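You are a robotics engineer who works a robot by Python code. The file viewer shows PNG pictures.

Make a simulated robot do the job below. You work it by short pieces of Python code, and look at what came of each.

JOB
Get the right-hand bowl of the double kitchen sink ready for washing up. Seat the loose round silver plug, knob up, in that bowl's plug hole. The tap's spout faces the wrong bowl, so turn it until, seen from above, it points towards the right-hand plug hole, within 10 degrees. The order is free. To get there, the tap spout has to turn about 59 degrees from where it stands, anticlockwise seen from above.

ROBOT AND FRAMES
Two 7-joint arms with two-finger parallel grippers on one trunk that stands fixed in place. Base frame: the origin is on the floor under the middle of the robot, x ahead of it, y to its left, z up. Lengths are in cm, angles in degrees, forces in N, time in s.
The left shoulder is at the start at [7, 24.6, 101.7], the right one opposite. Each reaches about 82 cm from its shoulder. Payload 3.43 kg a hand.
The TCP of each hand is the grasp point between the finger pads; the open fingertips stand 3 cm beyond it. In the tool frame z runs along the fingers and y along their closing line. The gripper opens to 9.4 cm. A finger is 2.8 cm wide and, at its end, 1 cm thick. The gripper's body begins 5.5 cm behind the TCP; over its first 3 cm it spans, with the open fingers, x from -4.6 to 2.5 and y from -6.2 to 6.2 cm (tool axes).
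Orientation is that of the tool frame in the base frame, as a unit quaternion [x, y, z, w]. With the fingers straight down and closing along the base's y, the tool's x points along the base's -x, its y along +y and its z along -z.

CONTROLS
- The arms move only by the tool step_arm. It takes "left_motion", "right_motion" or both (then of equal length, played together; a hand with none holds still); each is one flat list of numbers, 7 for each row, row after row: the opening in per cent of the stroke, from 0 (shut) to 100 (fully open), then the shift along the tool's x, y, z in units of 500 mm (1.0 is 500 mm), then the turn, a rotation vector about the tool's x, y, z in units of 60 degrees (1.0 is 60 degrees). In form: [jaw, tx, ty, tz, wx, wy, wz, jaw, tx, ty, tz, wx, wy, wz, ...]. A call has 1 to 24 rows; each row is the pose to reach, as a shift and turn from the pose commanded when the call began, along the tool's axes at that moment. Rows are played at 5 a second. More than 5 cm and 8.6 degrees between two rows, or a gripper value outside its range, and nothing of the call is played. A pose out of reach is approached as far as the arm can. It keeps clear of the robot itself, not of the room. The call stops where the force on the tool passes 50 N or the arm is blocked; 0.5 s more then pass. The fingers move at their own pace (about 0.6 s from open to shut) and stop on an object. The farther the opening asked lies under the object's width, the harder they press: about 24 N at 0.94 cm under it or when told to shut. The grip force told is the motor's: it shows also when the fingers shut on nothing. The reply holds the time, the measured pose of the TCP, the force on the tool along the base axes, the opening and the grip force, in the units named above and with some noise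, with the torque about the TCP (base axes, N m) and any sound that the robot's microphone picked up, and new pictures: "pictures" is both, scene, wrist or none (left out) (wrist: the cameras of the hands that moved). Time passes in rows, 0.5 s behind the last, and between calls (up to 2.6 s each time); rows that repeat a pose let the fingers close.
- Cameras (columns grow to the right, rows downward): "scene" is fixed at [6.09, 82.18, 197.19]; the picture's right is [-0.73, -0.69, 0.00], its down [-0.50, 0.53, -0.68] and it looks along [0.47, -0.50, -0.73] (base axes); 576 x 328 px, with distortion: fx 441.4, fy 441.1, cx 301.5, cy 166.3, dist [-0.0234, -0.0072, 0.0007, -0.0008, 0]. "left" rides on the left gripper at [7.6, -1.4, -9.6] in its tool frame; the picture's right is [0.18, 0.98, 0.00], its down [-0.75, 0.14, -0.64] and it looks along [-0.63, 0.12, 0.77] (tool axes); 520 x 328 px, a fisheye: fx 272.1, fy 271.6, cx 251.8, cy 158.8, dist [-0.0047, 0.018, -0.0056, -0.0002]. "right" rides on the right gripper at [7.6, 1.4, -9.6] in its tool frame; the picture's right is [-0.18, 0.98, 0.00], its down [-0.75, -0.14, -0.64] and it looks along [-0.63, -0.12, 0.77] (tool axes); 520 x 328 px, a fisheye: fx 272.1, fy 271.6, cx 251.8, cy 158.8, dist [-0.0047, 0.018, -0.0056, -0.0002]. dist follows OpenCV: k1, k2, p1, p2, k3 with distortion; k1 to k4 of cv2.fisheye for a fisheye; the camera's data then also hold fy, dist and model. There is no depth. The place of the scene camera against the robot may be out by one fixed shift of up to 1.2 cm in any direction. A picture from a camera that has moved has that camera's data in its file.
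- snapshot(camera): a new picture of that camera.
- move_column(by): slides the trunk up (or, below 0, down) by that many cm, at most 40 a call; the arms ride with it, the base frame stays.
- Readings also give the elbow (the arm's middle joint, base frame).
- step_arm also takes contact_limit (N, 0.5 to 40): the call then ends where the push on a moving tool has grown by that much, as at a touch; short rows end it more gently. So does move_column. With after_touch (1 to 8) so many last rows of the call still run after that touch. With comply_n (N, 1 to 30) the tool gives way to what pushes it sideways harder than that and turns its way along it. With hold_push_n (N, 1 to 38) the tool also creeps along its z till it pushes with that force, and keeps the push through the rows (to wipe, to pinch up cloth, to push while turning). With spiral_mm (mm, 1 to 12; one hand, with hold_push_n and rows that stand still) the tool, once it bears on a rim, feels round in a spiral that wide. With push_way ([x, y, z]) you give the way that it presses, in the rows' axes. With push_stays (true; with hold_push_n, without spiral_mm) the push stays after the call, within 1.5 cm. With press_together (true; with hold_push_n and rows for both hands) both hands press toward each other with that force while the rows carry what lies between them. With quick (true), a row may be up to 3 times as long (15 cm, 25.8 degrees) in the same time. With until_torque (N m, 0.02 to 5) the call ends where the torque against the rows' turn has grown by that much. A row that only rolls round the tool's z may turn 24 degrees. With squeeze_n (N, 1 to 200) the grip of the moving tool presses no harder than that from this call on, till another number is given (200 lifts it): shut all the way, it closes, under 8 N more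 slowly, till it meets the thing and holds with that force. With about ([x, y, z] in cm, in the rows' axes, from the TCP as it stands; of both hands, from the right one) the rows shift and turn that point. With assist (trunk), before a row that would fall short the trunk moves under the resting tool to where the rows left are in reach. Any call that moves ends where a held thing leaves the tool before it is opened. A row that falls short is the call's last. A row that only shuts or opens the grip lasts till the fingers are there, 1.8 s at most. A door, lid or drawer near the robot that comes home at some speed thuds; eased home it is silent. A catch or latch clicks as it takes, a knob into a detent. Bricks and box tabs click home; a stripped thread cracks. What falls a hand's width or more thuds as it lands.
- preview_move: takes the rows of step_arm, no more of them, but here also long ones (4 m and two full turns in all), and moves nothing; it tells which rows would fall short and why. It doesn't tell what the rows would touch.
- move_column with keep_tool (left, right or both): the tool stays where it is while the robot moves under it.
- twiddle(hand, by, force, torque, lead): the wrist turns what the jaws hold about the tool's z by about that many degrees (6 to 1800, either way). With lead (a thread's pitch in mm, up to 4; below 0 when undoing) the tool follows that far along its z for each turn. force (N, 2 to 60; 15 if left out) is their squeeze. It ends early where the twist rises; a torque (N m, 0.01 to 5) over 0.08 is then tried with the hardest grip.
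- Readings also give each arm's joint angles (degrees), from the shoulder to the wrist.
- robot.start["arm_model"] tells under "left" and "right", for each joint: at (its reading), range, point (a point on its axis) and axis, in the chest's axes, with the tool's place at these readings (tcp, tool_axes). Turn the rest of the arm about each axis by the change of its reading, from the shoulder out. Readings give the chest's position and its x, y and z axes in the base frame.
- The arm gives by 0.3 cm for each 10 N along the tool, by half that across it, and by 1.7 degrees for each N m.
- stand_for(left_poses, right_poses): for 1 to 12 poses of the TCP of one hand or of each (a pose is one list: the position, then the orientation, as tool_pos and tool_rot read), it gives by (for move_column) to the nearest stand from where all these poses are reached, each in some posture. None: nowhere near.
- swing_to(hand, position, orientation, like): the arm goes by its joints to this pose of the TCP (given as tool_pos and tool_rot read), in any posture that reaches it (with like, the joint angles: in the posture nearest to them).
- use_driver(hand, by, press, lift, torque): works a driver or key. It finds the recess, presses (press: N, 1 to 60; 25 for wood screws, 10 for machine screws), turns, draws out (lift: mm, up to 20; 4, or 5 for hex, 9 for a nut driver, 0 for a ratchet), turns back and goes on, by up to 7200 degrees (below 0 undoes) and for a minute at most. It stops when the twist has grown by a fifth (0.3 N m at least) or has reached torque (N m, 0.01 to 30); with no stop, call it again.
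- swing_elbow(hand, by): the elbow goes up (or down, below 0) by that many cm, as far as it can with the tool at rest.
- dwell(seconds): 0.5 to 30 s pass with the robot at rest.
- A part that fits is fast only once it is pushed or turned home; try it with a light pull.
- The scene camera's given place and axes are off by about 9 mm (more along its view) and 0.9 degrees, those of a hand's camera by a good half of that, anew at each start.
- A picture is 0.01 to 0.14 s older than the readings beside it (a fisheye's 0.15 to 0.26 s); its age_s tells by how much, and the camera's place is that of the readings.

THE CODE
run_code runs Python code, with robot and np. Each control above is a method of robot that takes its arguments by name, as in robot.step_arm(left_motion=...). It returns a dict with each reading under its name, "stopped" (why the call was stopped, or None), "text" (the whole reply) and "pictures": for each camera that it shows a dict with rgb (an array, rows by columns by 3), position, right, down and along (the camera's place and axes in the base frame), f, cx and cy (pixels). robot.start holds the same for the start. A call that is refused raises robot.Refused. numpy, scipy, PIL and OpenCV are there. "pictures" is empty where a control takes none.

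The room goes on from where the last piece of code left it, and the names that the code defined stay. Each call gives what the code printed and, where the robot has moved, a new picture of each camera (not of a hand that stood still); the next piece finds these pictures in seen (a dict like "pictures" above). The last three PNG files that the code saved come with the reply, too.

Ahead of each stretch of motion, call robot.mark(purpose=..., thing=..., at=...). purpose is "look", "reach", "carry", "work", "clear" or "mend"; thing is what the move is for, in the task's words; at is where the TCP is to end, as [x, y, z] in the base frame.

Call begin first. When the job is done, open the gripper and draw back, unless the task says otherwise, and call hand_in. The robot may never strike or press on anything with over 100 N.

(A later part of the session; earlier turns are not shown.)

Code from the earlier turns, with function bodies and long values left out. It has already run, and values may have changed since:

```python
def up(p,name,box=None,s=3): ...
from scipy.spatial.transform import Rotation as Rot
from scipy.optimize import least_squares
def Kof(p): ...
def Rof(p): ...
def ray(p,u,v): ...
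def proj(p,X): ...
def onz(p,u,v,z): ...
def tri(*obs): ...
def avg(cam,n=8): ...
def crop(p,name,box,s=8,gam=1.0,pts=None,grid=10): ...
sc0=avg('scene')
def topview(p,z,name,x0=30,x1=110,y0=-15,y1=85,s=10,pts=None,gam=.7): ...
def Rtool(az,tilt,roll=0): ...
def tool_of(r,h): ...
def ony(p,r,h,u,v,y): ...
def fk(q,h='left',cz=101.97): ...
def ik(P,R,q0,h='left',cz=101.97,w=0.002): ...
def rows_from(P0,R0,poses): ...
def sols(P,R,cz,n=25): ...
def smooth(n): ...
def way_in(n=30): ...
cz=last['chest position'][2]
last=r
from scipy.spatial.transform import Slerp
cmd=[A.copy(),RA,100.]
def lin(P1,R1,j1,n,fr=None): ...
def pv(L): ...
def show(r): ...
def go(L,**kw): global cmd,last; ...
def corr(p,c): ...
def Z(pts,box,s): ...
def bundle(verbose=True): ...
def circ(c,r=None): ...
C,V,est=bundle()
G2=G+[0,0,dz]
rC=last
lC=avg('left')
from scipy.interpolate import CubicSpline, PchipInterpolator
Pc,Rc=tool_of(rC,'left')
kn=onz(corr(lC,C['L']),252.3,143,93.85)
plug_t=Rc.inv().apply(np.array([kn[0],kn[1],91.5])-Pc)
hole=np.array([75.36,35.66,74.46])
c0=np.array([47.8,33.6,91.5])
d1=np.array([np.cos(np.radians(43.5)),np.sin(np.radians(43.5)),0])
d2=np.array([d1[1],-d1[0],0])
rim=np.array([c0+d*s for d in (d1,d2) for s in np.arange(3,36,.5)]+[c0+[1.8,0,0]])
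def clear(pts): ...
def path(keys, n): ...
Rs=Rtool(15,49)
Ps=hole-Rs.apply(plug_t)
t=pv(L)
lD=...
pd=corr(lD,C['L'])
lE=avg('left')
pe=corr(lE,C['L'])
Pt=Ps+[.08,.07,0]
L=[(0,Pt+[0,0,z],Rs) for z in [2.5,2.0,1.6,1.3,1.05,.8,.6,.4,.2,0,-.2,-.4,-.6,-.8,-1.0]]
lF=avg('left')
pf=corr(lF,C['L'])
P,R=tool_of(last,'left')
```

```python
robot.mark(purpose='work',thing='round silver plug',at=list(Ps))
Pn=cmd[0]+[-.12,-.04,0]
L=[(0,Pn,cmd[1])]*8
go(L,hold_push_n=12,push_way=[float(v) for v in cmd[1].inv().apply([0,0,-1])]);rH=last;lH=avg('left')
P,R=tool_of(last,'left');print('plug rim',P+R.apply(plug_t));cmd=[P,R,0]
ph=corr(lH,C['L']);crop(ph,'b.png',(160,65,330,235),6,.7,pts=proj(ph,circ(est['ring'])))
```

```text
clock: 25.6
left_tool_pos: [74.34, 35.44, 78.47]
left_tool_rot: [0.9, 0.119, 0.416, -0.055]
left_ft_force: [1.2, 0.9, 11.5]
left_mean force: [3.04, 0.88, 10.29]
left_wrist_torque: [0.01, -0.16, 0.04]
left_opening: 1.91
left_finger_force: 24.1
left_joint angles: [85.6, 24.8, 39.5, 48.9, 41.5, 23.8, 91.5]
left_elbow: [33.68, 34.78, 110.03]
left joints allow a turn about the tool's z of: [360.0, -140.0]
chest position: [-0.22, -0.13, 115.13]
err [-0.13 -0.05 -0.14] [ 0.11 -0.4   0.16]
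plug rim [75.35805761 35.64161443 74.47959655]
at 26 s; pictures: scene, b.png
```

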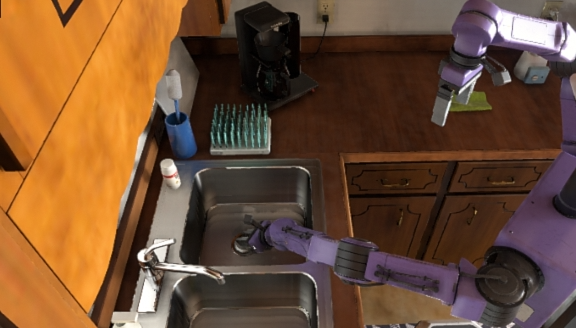

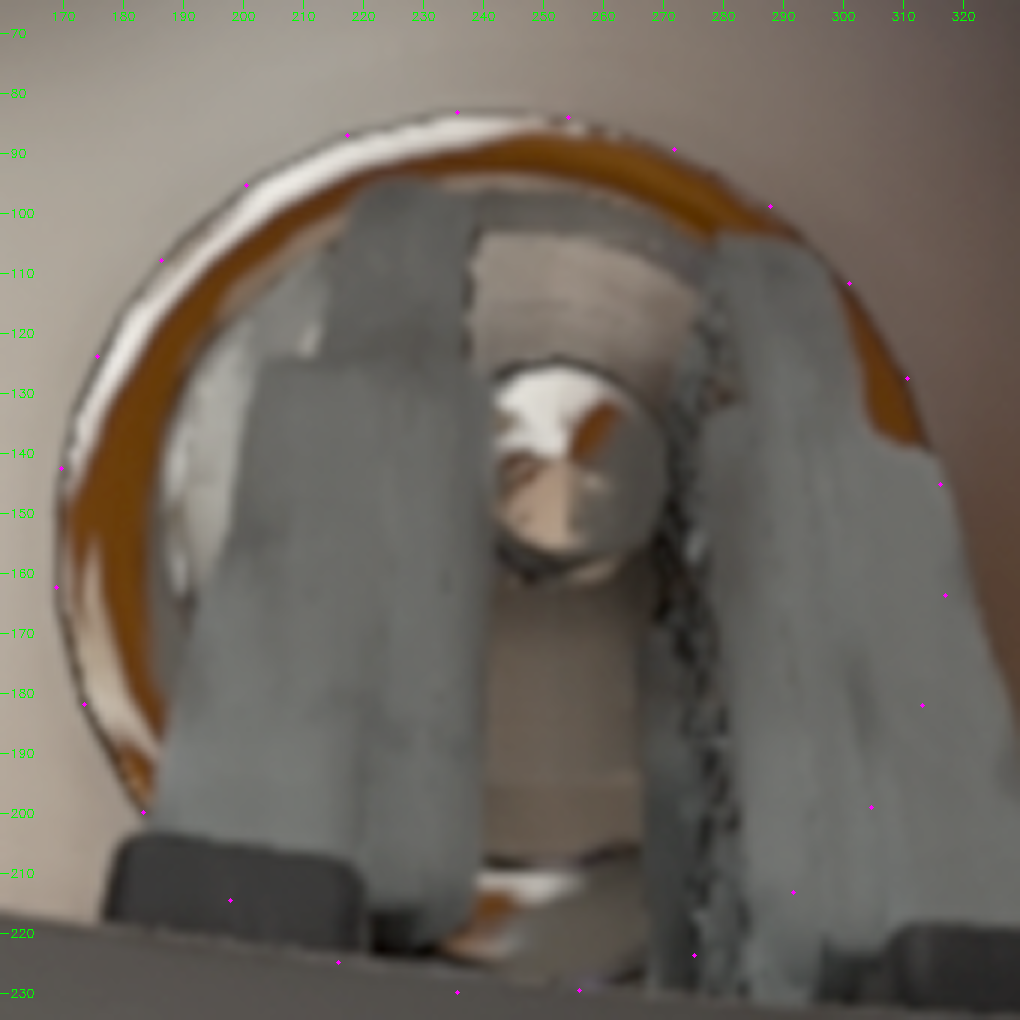

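```python
Pq=cmd[0].copy();Rq=cmd[1]
U=Pq+[-2.0,0,9]
robot.mark(purpose='clear',thing='round silver plug',at=list(U))
L=[(35,Pq,Rq),(45,Pq+[0,0,.1],Rq),(50,Pq+[0,0,.3],Rq)]+lin(U,Rs,58,7,fr=[Pq+[0,0,.3],Rq,52])
go(L);rI=last;lI=avg('left');scI=avg('scene')
P,R=tool_of(last,'left');cmd=[P,R,58]
pi=corr(lI,C['L']);crop(pi,'a.png',(160,65,330,235),6,.7,pts=proj(pi,circ(est['ring'])))
crop(scI,'b.png',(120,215,280,325),8,.8)
```

```text
clock: 29.3
left_tool_pos: [72.42, 35.42, 86.83]
left_tool_rot: [0.905, 0.118, 0.406, -0.054]
left_ft_force: [0.7, -0.2, 0.4]
left_wrist_torque: [0.01, -0.02, 0.02]
left_opening: 5.37
left_finger_force: 0.1
left_joint angles: [103.3, 33.0, 35.8, 70.1, 44.4, 31.7, 84.7]
left_elbow: [32.04, 38.96, 118.18]
left joints allow a turn about the tool's z of: [360.0, -150.0]
chest position: [0.02, -0.17, 115.09]
err [ 0.08 -0.02 -0.64] [-0.06  0.67 -0.09]
at 29 s; pictures: scene, left, a.png, b.png
```

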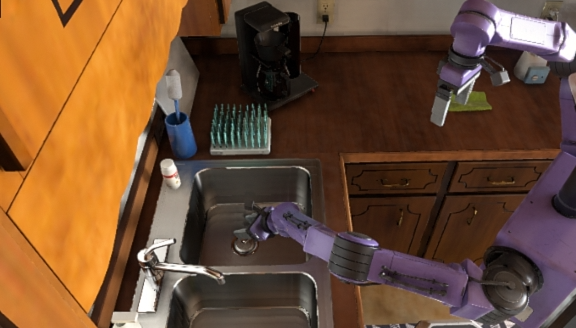

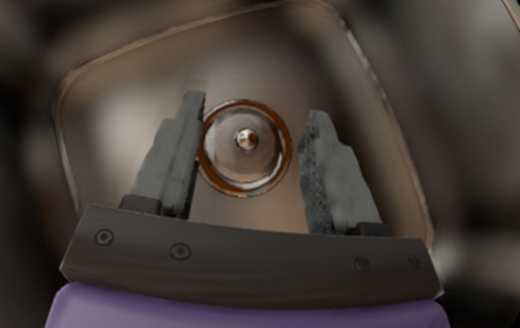

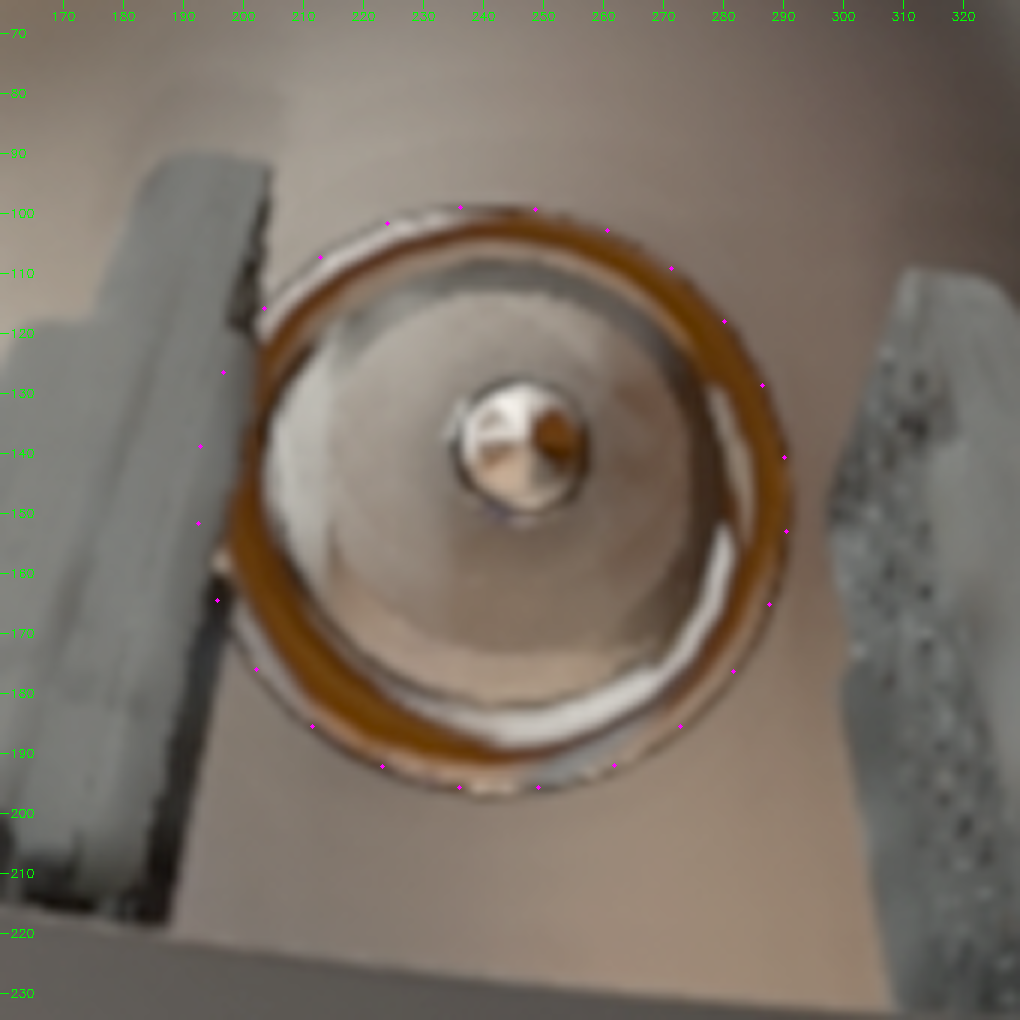

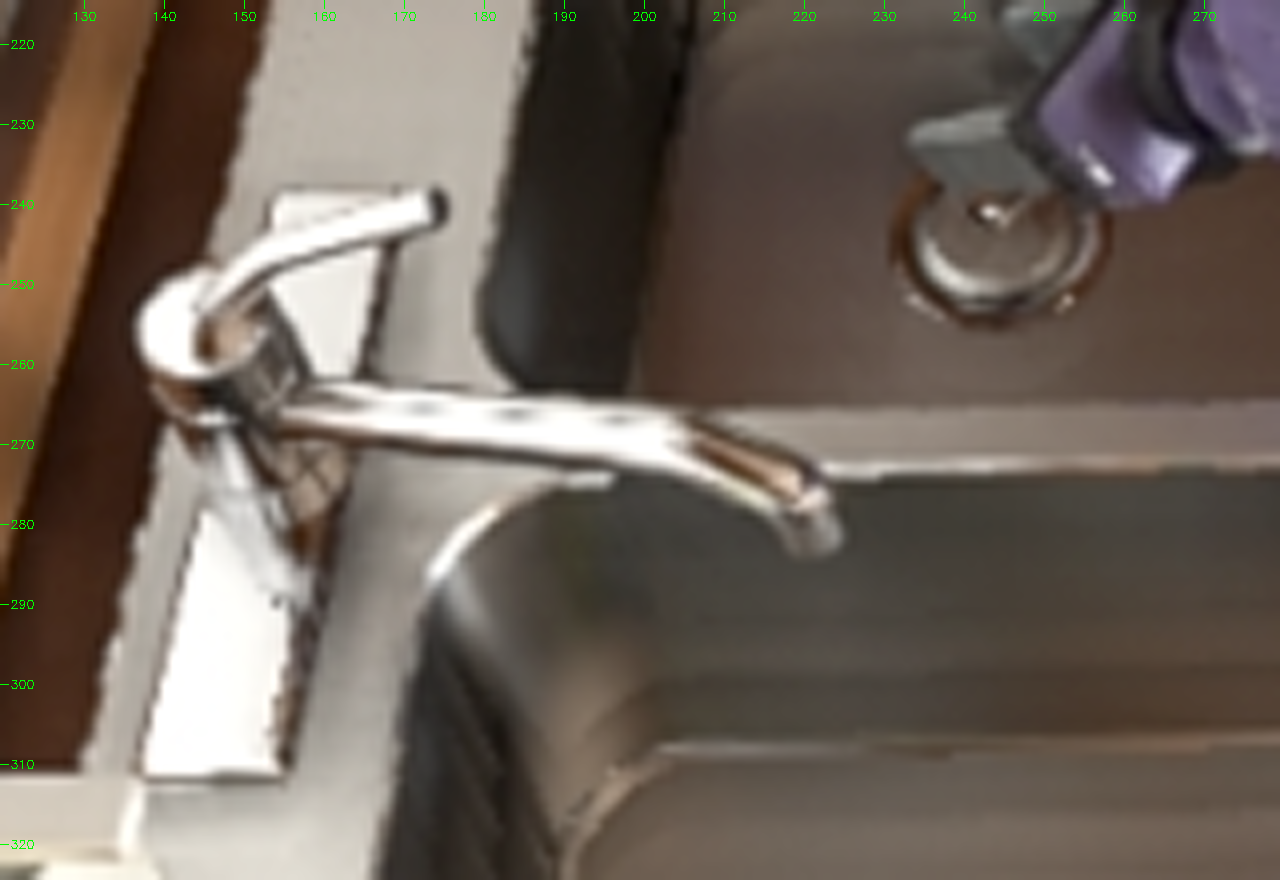

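```python
def fitc(p,pts,z):
    Q=np.array([onz(p,u,v,z)[:2] for u,v in pts]);s=least_squares(lambda x:np.linalg.norm(Q-x[:2],axis=1)-x[2],np.r_[Q.mean(0),3]);return s.x.round(2)
b=(160,65)
print('ring',fitc(pi,Z([(490,203),(795,500),(495,798),(270,300),(700,280),(705,712),(290,710)],b,6),74.46))
print('plug',fitc(pi,Z([(490,258),(720,480),(495,706),(264,470),(335,320),(650,320),(335,640),(660,640)],b,6),74.6))
print('top',fitc(pi,Z([(505,291),(692,470),(510,653),(328,470)],b,6),75.1))
print('knob',fitc(pi,Z([(522,378),(592,450),(522,520),(451,450)],b,6),76.95))
obs={'sc':[(158,266),(170,266.8),(180,267.6),(190,268.3),(200,269.2),(205,270),(210,272),(215,274.5),(220,277),(221,282)],
     'r1':[(491.5,145),(494.5,138),(498.5,130),(502,122),(503.3,116),(503,110),(501.5,105),(499,101),(496,101)],
     'l0':[(281,210),(277.5,200),(273.5,190),(271,180),(268.5,170),(266.5,163),(266.5,158)]}
piv=np.array([75.75,64.95,0])
for ang in [203,205,207,209]:
    d=np.array([np.cos(np.radians(ang)),np.sin(np.radians(ang)),0]);n=np.array([-d[1],d[0],0]);print(ang)
    for v in ['sc','r1']:
        o_=[]
        for u,w in obs[v]:
            o,dd=ray(V[v],u,w);X=o+dd*((piv-o)@n)/(dd@n);o_.append('(%.1f %.1f)'%((X-piv)@d,X[2]))
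        print('  ',v,' '.join(o_))
def Rspout(ang,a=.5,b=.47):
    d=np.array([np.cos(np.radians(ang)),np.sin(np.radians(ang)),0]);n=np.array([-d[1],d[0],0])
    z=-a*d+b*n+np.array([0,0,-np.sqrt(1-a*a-b*b)]);x=-d-(-d@z)*z;x/=np.linalg.norm(x)
    return Rot.from_matrix(np.array([x,np.cross(z,x),z]).T)
def Pspout(ang,r=16,z=103,dep=1.3):
    return piv+[r*np.cos(np.radians(ang)),r*np.sin(np.radians(ang)),z]-Rspout(ang).apply([0,0,dep])
Rg=Rspout(205);Pg=Pspout(205);pre=Pg-Rg.apply([0,0,7]);print(Pg,pre,Rg.as_matrix().round(2))
def path2(keys,R1,j1,n,s0=0):
    K=np.array([cmd[0]]+[np.array(k,float) for k in keys]);s=np.r_[0,np.cumsum(np.linalg.norm(np.diff(K,axis=0),axis=1))];s/=s[-1]
    f=PchipInterpolator(s,K);sl=Slerp([0,1],Rot.concatenate([cmd[1],R1]))
    return [(cmd[2]+(j1-cmd[2])*u,f(u),sl(np.clip((u-s0)/(1-s0),0,1))) for u in np.minimum(smooth(n),1)]
L=path2([[70,37.5,99],[63,47,109],pre],Rg,65,18,.15)
print(pv(L+[(65,Pg,Rg)]+[(0,Pspout(a),Rspout(a)) for a in [220,235,250,262,272]]))
```

```text
ring [75.39 35.63  4.63]
plug [75.5  35.78  3.48]
top [75.6  35.62  2.74]
knob [75.5  35.67  0.99]
203
   sc (2.7 97.8) (6.7 99.8) (9.9 101.4) (13.1 102.9) (16.0 104.3) (17.5 104.8) (18.8 104.7) (20.0 104.3) (21.3 103.9) (21.2 101.5)
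   r1 (1.6 97.7) (5.7 99.0) (10.2 100.6) (14.1 102.0) (16.4 102.4) (18.2 102.2) (19.4 101.6) (20.0 100.6) (19.1 99.3)
205
   sc (2.6 97.6) (6.5 99.3) (9.6 100.6) (12.6 101.9) (15.5 103.1) (16.9 103.5) (18.2 103.3) (19.4 102.8) (20.7 102.3) (20.6 99.8)
   r1 (1.7 97.7) (6.0 99.2) (10.7 101.0) (14.8 102.5) (17.2 103.1) (19.1 103.0) (20.3 102.4) (20.9 101.4) (20.0 100.2)
207
   sc (2.5 97.4) (6.2 98.8) (9.2 99.9) (12.2 101.0) (15.1 102.0) (16.4 102.3) (17.7 101.9) (18.9 101.4) (20.1 100.8) (20.0 98.3)
   r1 (1.8 97.8) (6.4 99.5) (11.4 101.5) (15.6 103.2) (18.2 103.8) (20.1 103.8) (21.3 103.3) (21.9 102.3) (21.1 101.1)
209
   sc (2.4 97.2) (6.0 98.4) (8.9 99.2) (11.8 100.1) (14.6 100.9) (16.0 101.1) (17.2 100.7) (18.4 100.0) (19.6 99.3) (19.5 96.8)
   r1 (2.0 97.9) (6.9 99.8) (12.1 102.1) (16.6 103.9) (19.2 104.6) (21.2 104.7) (22.5 104.2) (23.1 103.3) (22.2 102.1)
[ 60.40175559  58.46716    103.94561038] [ 55.83926425  59.9697487  109.03735861] [[ 0.67  0.35  0.65]
 [ 0.61 -0.76 -0.21]
 [ 0.42  0.54 -0.73]]
every row is in reach
at 29 s; pictures: scene
```

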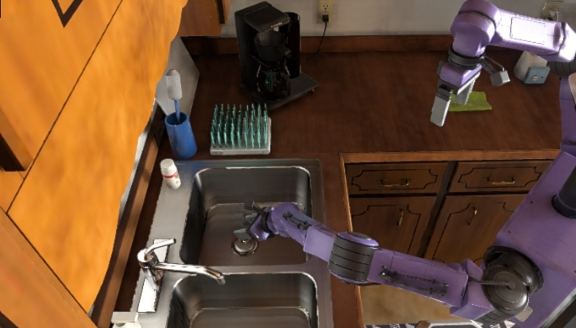

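```python
prof=np.array([(2,97.6),(6.3,99.3),(10,100.8),(15,102.8),(17,103.3),(19,103),(20.7,102),(20.6,99.8)])
def spout_pts(ang):
    f=PchipInterpolator(np.arange(len(prof)),prof)(np.linspace(0,len(prof)-1,40))
    return np.c_[piv[0]+f[:,0]*np.cos(np.radians(ang)),piv[1]+f[:,0]*np.sin(np.radians(ang)),f[:,1]]
lever=np.linspace([75.6,65,103],[69.6,59.2,107.5],10)
def hand_pts(j):
    w=j*.047
    f=[(x,s*(w+t),z) for x in(-1.4,0,1.4) for s in(-1,1) for z in np.arange(-5,3.1,1) for t in (0,1 if z>.5 else 1.8)]
    bd=[(x,y,z) for x in(-4.6,-1,2.5) for y in np.linspace(-6.2,6.2,7) for z in(-5.5,-8.5,-12)]+[(9,-1.4,-8)]
    return np.array(f+bd)
def clr(L,pts): return [round(float(np.linalg.norm((P+R.apply(hand_pts(j)))[:,None]-pts[None],axis=2).min()),1) for j,P,R in L]
Pg=Pspout(205,16.5,103.2);pre=Pg-Rg.apply([0,0,8])
L=path2([[70,37.5,99],[62,47,111],[56.3,56,113],pre],Rg,62,20,.15)
print(clr(L,spout_pts(205)),clr(L,lever));t=pv(L);print(t)
if 'every row' in t and min(clr(L,spout_pts(205)))>3:
    robot.mark(purpose='reach',thing="tap's spout",at=list(Pg))
    go(L);rJ=last;lJ=avg('left');pj=corr(lJ,C['L'])
    crop(pj,'a.png',(0,0,520,328),3,.8,pts=proj(pj,np.r_[spout_pts(205),lever,np.linspace(piv+[0,0,92],piv+[0,0,102],6)]),grid=20)
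```

```text
[18.1, 17.8, 17.3, 16.6, 15.8, 14.9, 14.1, 13.0, 11.9, 11.1, 10.6, 9.3, 8.3, 6.8, 5.7, 5.5, 5.9, 5.9, 5.8, 5.9] [22.8, 21.9, 20.5, 19.1, 17.7, 16.6, 15.5, 14.6, 13.9, 12.8, 11.6, 10.6, 10.0, 9.8, 10.1, 10.9, 11.7, 11.6, 11.3, 11.2]
every row is in reach
clock: 33.8
left_tool_pos: [54.62, 60.09, 109.95]
left_tool_rot: [0.888, 0.272, 0.301, 0.215]
left_ft_force: [-0.2, -0.1, -0.1]
left_wrist_torque: [0.0, 0.02, -0.02]
left_opening: 5.69
left_finger_force: 0.1
left_joint angles: [152.4, 85.2, 37.1, 73.4, 94.5, 75.2, -4.5]
left_elbow: [10.93, 53.21, 117.17]
left joints allow a turn about the tool's z of: [160.0, -170.0]
chest position: [0.05, 0.08, 115.09]
err [-0.11  0.12 -0.01] [-0.23 -0.03 -0.06]
at 34 s; pictures: scene, left, a.png
```

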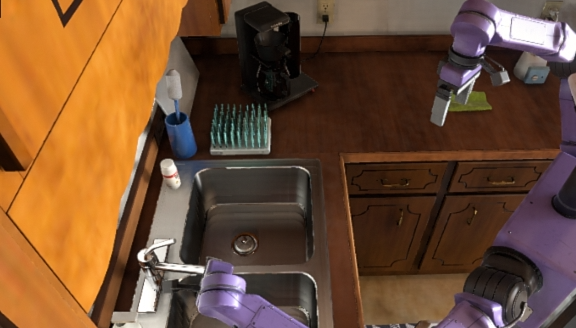

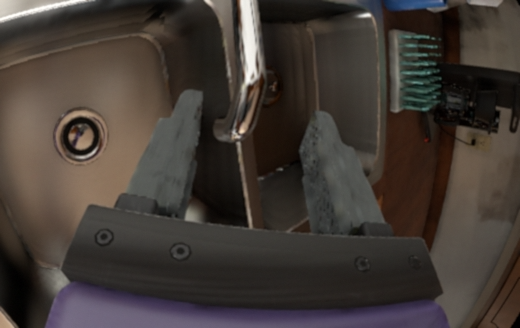

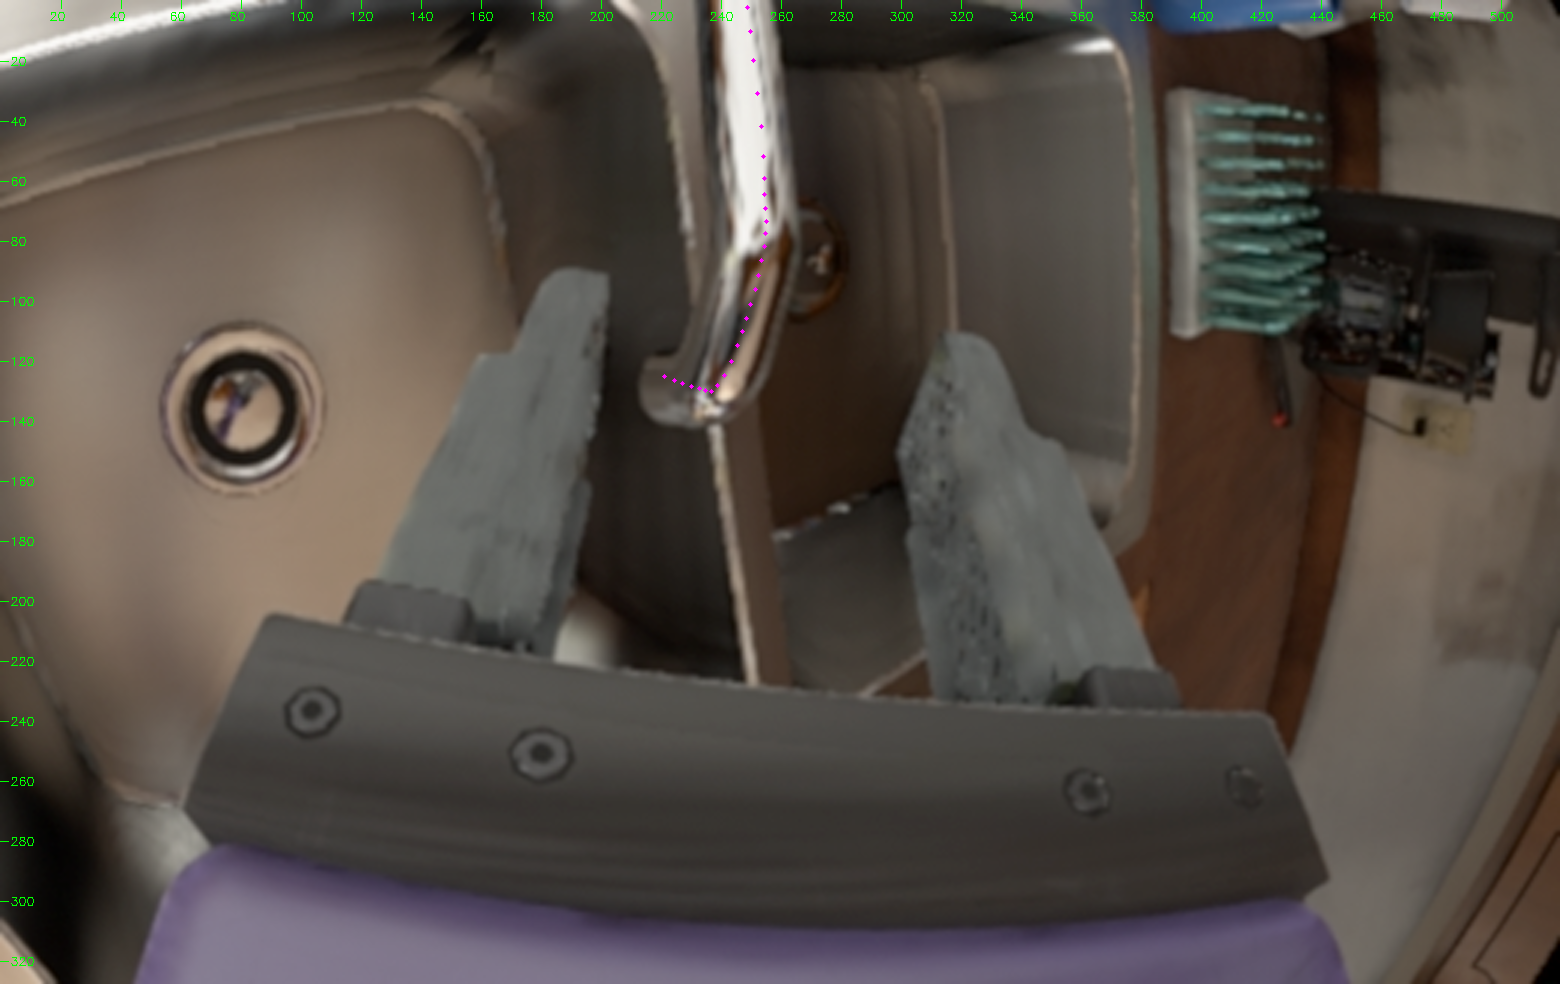

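```python
Pg=Pspout(205,16.8,103.15)+Rg.apply([0,-.15,0])
L=lin(Pg,Rg,50,8)
print(clr(L,spout_pts(205)),clr(L,lever))
go(L)
if not last['stopped'] and np.linalg.norm(last['left_ft_force'])<3:
    go([(0,Pg,Rg)]*3,squeeze_n=9)
rK=last;lK=avg('left');pk=corr(lK,C['L'])
crop(pk,'a.png',(0,0,520,328),3,.8,pts=proj(pk,np.r_[spout_pts(205),lever,np.linspace(piv+[0,0,92],piv+[0,0,102],6)]),grid=20)
```

```text
[5.5, 4.8, 3.8, 3.0, 2.4, 2.3, 2.2, 2.1] [10.9, 10.2, 9.4, 8.7, 8.1, 7.7, 7.5, 7.5]
clock: 35.8
left_tool_pos: [59.61, 58.27, 103.93]
left_tool_rot: [0.888, 0.271, 0.303, 0.213]
left_ft_force: [-0.1, 0.0, -0.8]
left_wrist_torque: [-0.01, 0.01, 0.0]
left_opening: 4.75
left_finger_force: 0.2
left_joint angles: [134.3, 75.1, 37.4, 67.8, 115.2, 58.2, -5.7]
left_elbow: [15.24, 51.93, 119.14]
left joints allow a turn about the tool's z of: [160.0, -180.0]
chest position: [0.06, 0.09, 115.09]
err [-0.01  0.03 -0.08] [ 0.07 -0.2  -0.04]
clock: 38.1
left_tool_pos: [59.56, 58.38, 103.81]
left_tool_rot: [0.889, 0.275, 0.3, 0.212]
left_ft_force: [-1.4, 1.1, 1.4]
left_mean force: [0.03, 0.44, 0.25]
left_wrist_torque: [-0.07, 0.19, 0.15]
left_opening: 2.73
left_finger_force: 7.4
left_joint angles: [134.2, 74.8, 37.3, 67.5, 115.1, 58.5, -5.3]
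left_elbow: [15.31, 52.15, 119.39]
left joints allow a turn about the tool's z of: [160.0, -180.0]
chest position: [0.04, 0.08, 115.08]
err [-0.06  0.14 -0.2 ] [-0.03  0.27  0.29]
at 38 s; pictures: scene, left, a.png
```

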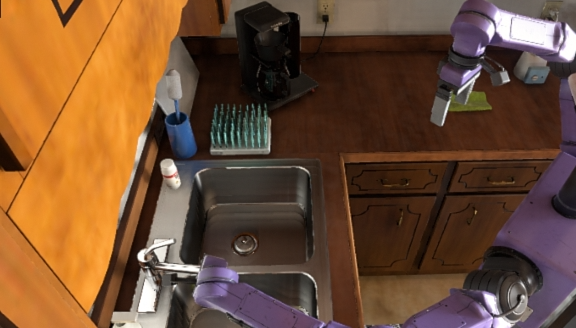

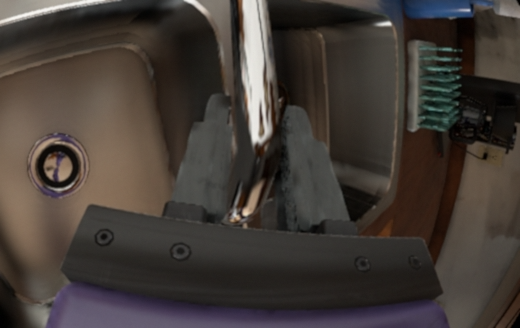

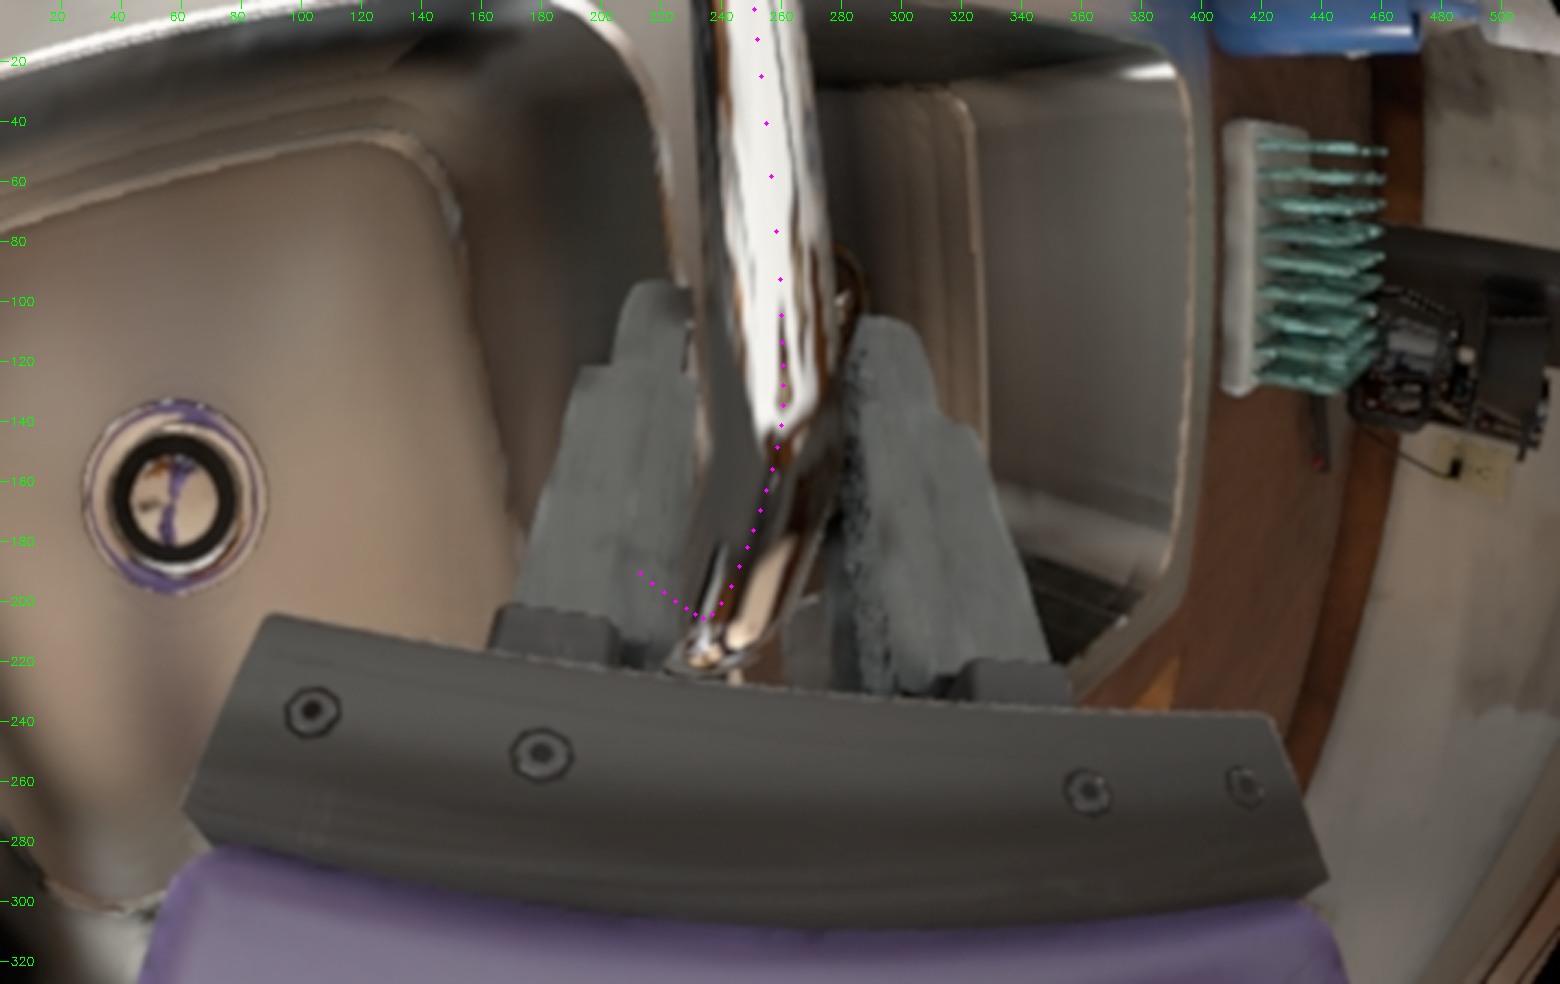

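```python
def arc(a):
    Q=Rot.from_euler('z',a,degrees=True);return (0,piv+Q.apply(Pg-piv),Q*Rg)
L=[arc(62*s) for s in smooth(22)]
t=pv(L);print(t,clr([(30,P,R) for j,P,R in L],lever))
if 'every row' in t:
    robot.mark(purpose='work',thing="tap's spout",at=list(L[-1][1]))
    go(L,contact_limit=18);rM=last;lM=avg('left');pm=corr(lM,C['L'])
    crop(pm,'a.png',(0,0,520,328),3,.8,pts=proj(pm,np.r_[spout_pts(267),lever]),grid=20)
    ps=corr(avg('scene'),C['S']);crop(ps,'b.png',(120,170,300,325),6,.8,pts=proj(ps,spout_pts(267)))
```

```text
every row is in reach [7.7, 7.6, 7.5, 7.5, 7.5, 7.6, 7.7, 7.9, 8.0, 8.2, 8.4, 8.6, 8.9, 9.2, 9.3, 9.2, 9.2, 9.2, 9.3, 9.4, 9.5, 9.6]
clock: 46.3
left_tool_pos: [73.95, 47.54, 103.94]
left_tool_rot: [0.619, 0.693, 0.369, 0.029]
left_ft_force: [-1.3, 0.4, 0.2]
left_wrist_torque: [-0.11, 0.11, 0.25]
left_opening: 2.71
left_finger_force: 7.4
left_joint angles: [114.6, 30.1, 34.6, 48.6, 79.4, 59.2, 101.5]
left_elbow: [31.71, 37.73, 123.03]
left joints allow a turn about the tool's z of: [270.0, -70.0]
chest position: [-0.0, 0.12, 115.12]
err [-0.15 -0.02 -0.07] [-0.15 -0.29  0.29]
at 46 s; pictures: scene, left, a.png, b.png
```

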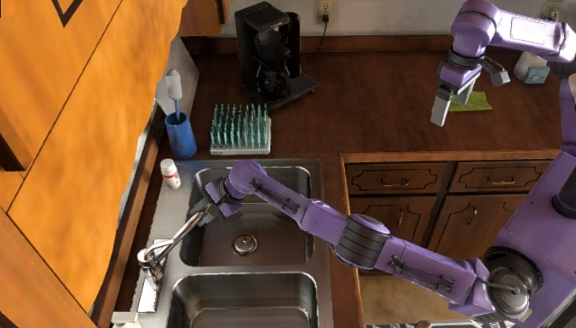

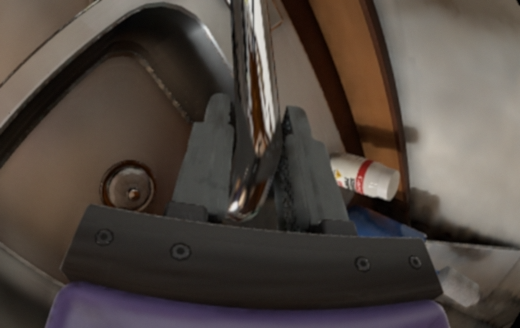

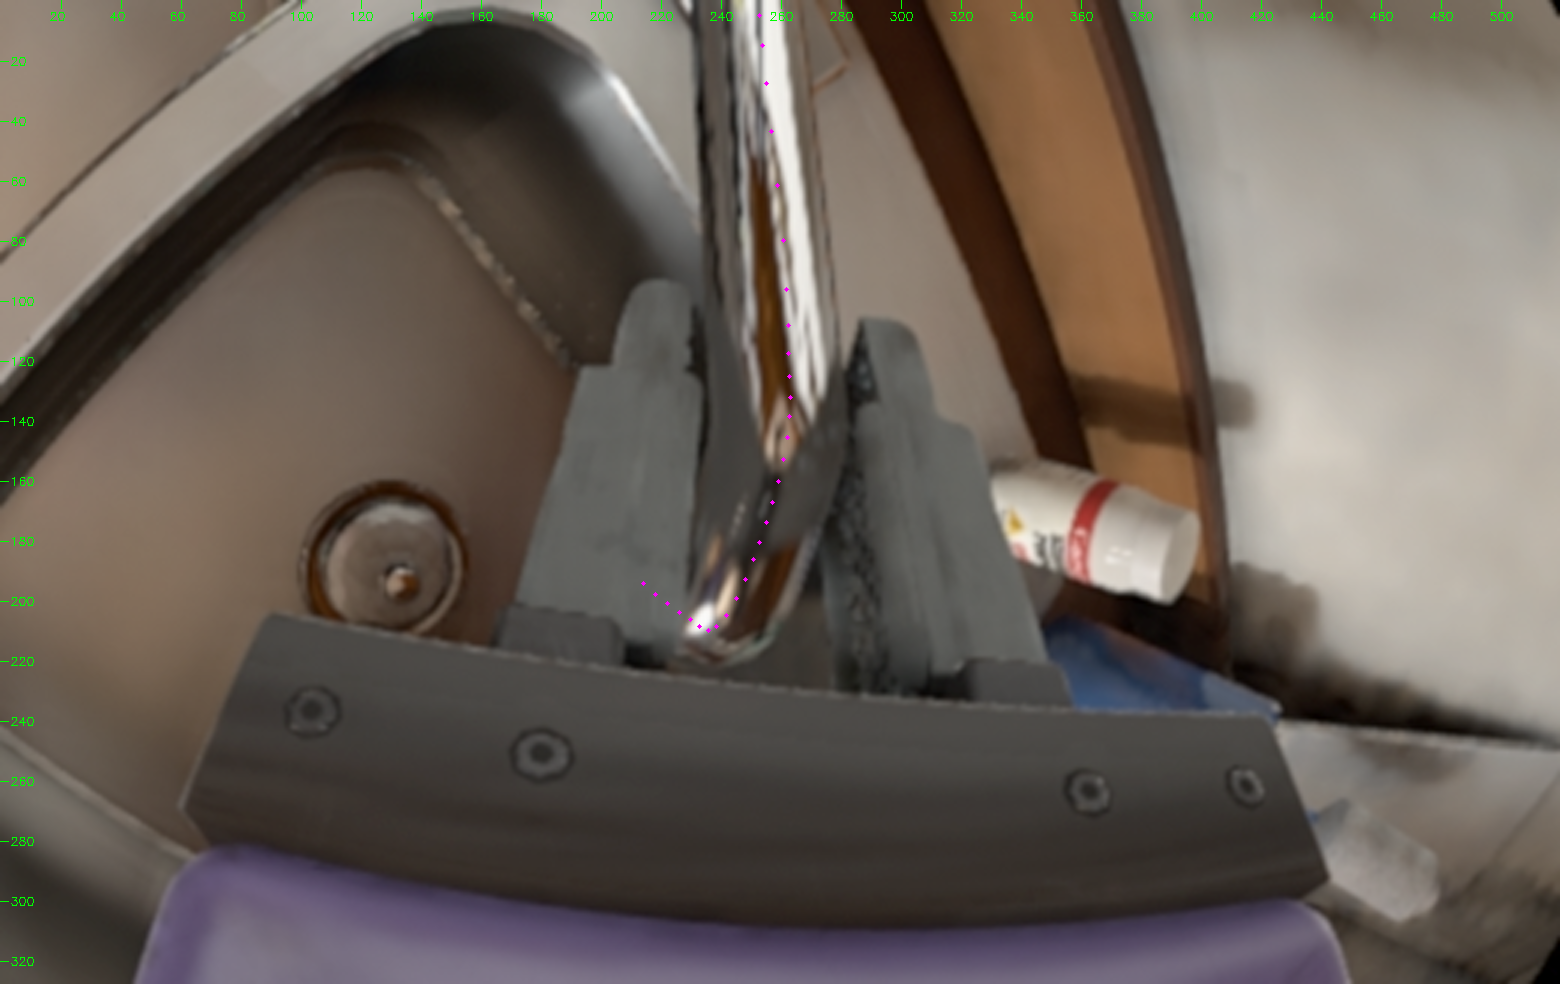

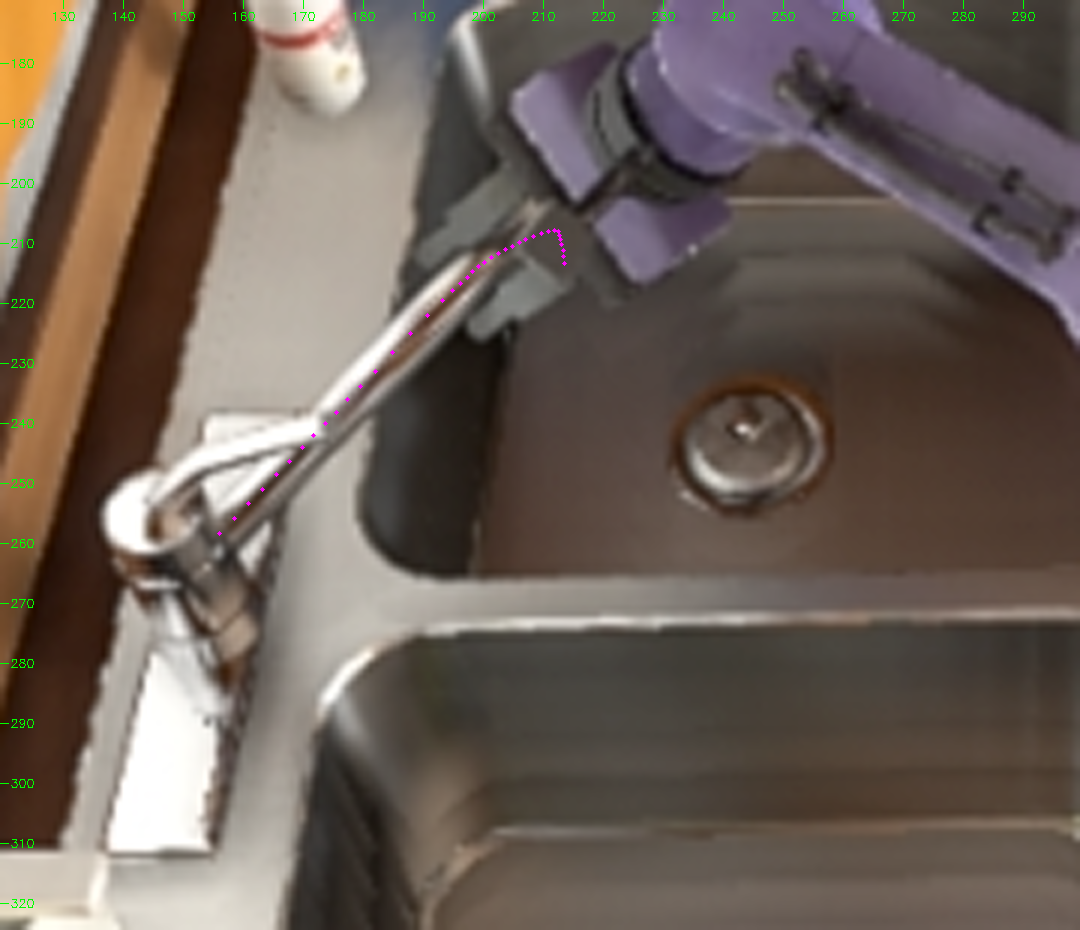

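```python
Pe,Re=cmd[0].copy(),cmd[1]
E=Pe-Re.apply([0,0,14])+[-4,0,1]
L=[(45,Pe,Re),(62,Pe,Re),(70,Pe-Re.apply([0,0,.3]),Re)]+lin(E,Re,100,10,fr=[Pe-Re.apply([0,0,.3]),Re,72])
t=pv(L);print(t,clr(L,spout_pts(266)),clr(L,lever))
robot.mark(purpose='clear',thing="tap's spout",at=list(E))
go(L,squeeze_n=200);lN=avg('left');pn=corr(lN,C['L']);scN=avg('scene');ps=corr(scN,C['S'])
crop(pn,'a.png',(0,0,520,328),3,.8,pts=proj(pn,np.r_[spout_pts(269.3),circ(est['ring'])]),grid=20)
crop(ps,'b.png',(120,170,300,325),6,.8,pts=proj(ps,np.r_[spout_pts(259.3),spout_pts(279.3)]))
up(np.vstack([sc0['rgb'],scN['rgb']]),'c.png',s=2)
```

```text
every row is in reach [1.9, 2.6, 3.0, 3.3, 3.2, 3.6, 4.8, 6.4, 8.2, 10.1, 12.1, 13.4, 14.1] [9.6, 9.6, 9.8, 10.4, 11.2, 11.4, 11.9, 12.7, 13.8, 15.2, 16.7, 17.6, 18.1]
clock: 49.8
left_tool_pos: [63.17, 41.11, 115.26]
left_tool_rot: [0.621, 0.692, 0.368, 0.03]
left_ft_force: [-0.6, -0.1, 0.2]
left_wrist_torque: [0.0, 0.04, -0.01]
left_opening: 9.39
left_finger_force: 0.0
left_joint angles: [148.8, 36.8, 25.6, 87.5, 71.5, 73.3, 110.6]
left_elbow: [21.67, 40.79, 133.71]
left joints allow a turn about the tool's z of: [280.0, -70.0]
chest position: [0.1, 0.04, 115.14]
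err [0.01 0.19 0.06] [-0.25 -0.22  0.02]
at 50 s; pictures: scene, left, a.png, b.png, c.png
```

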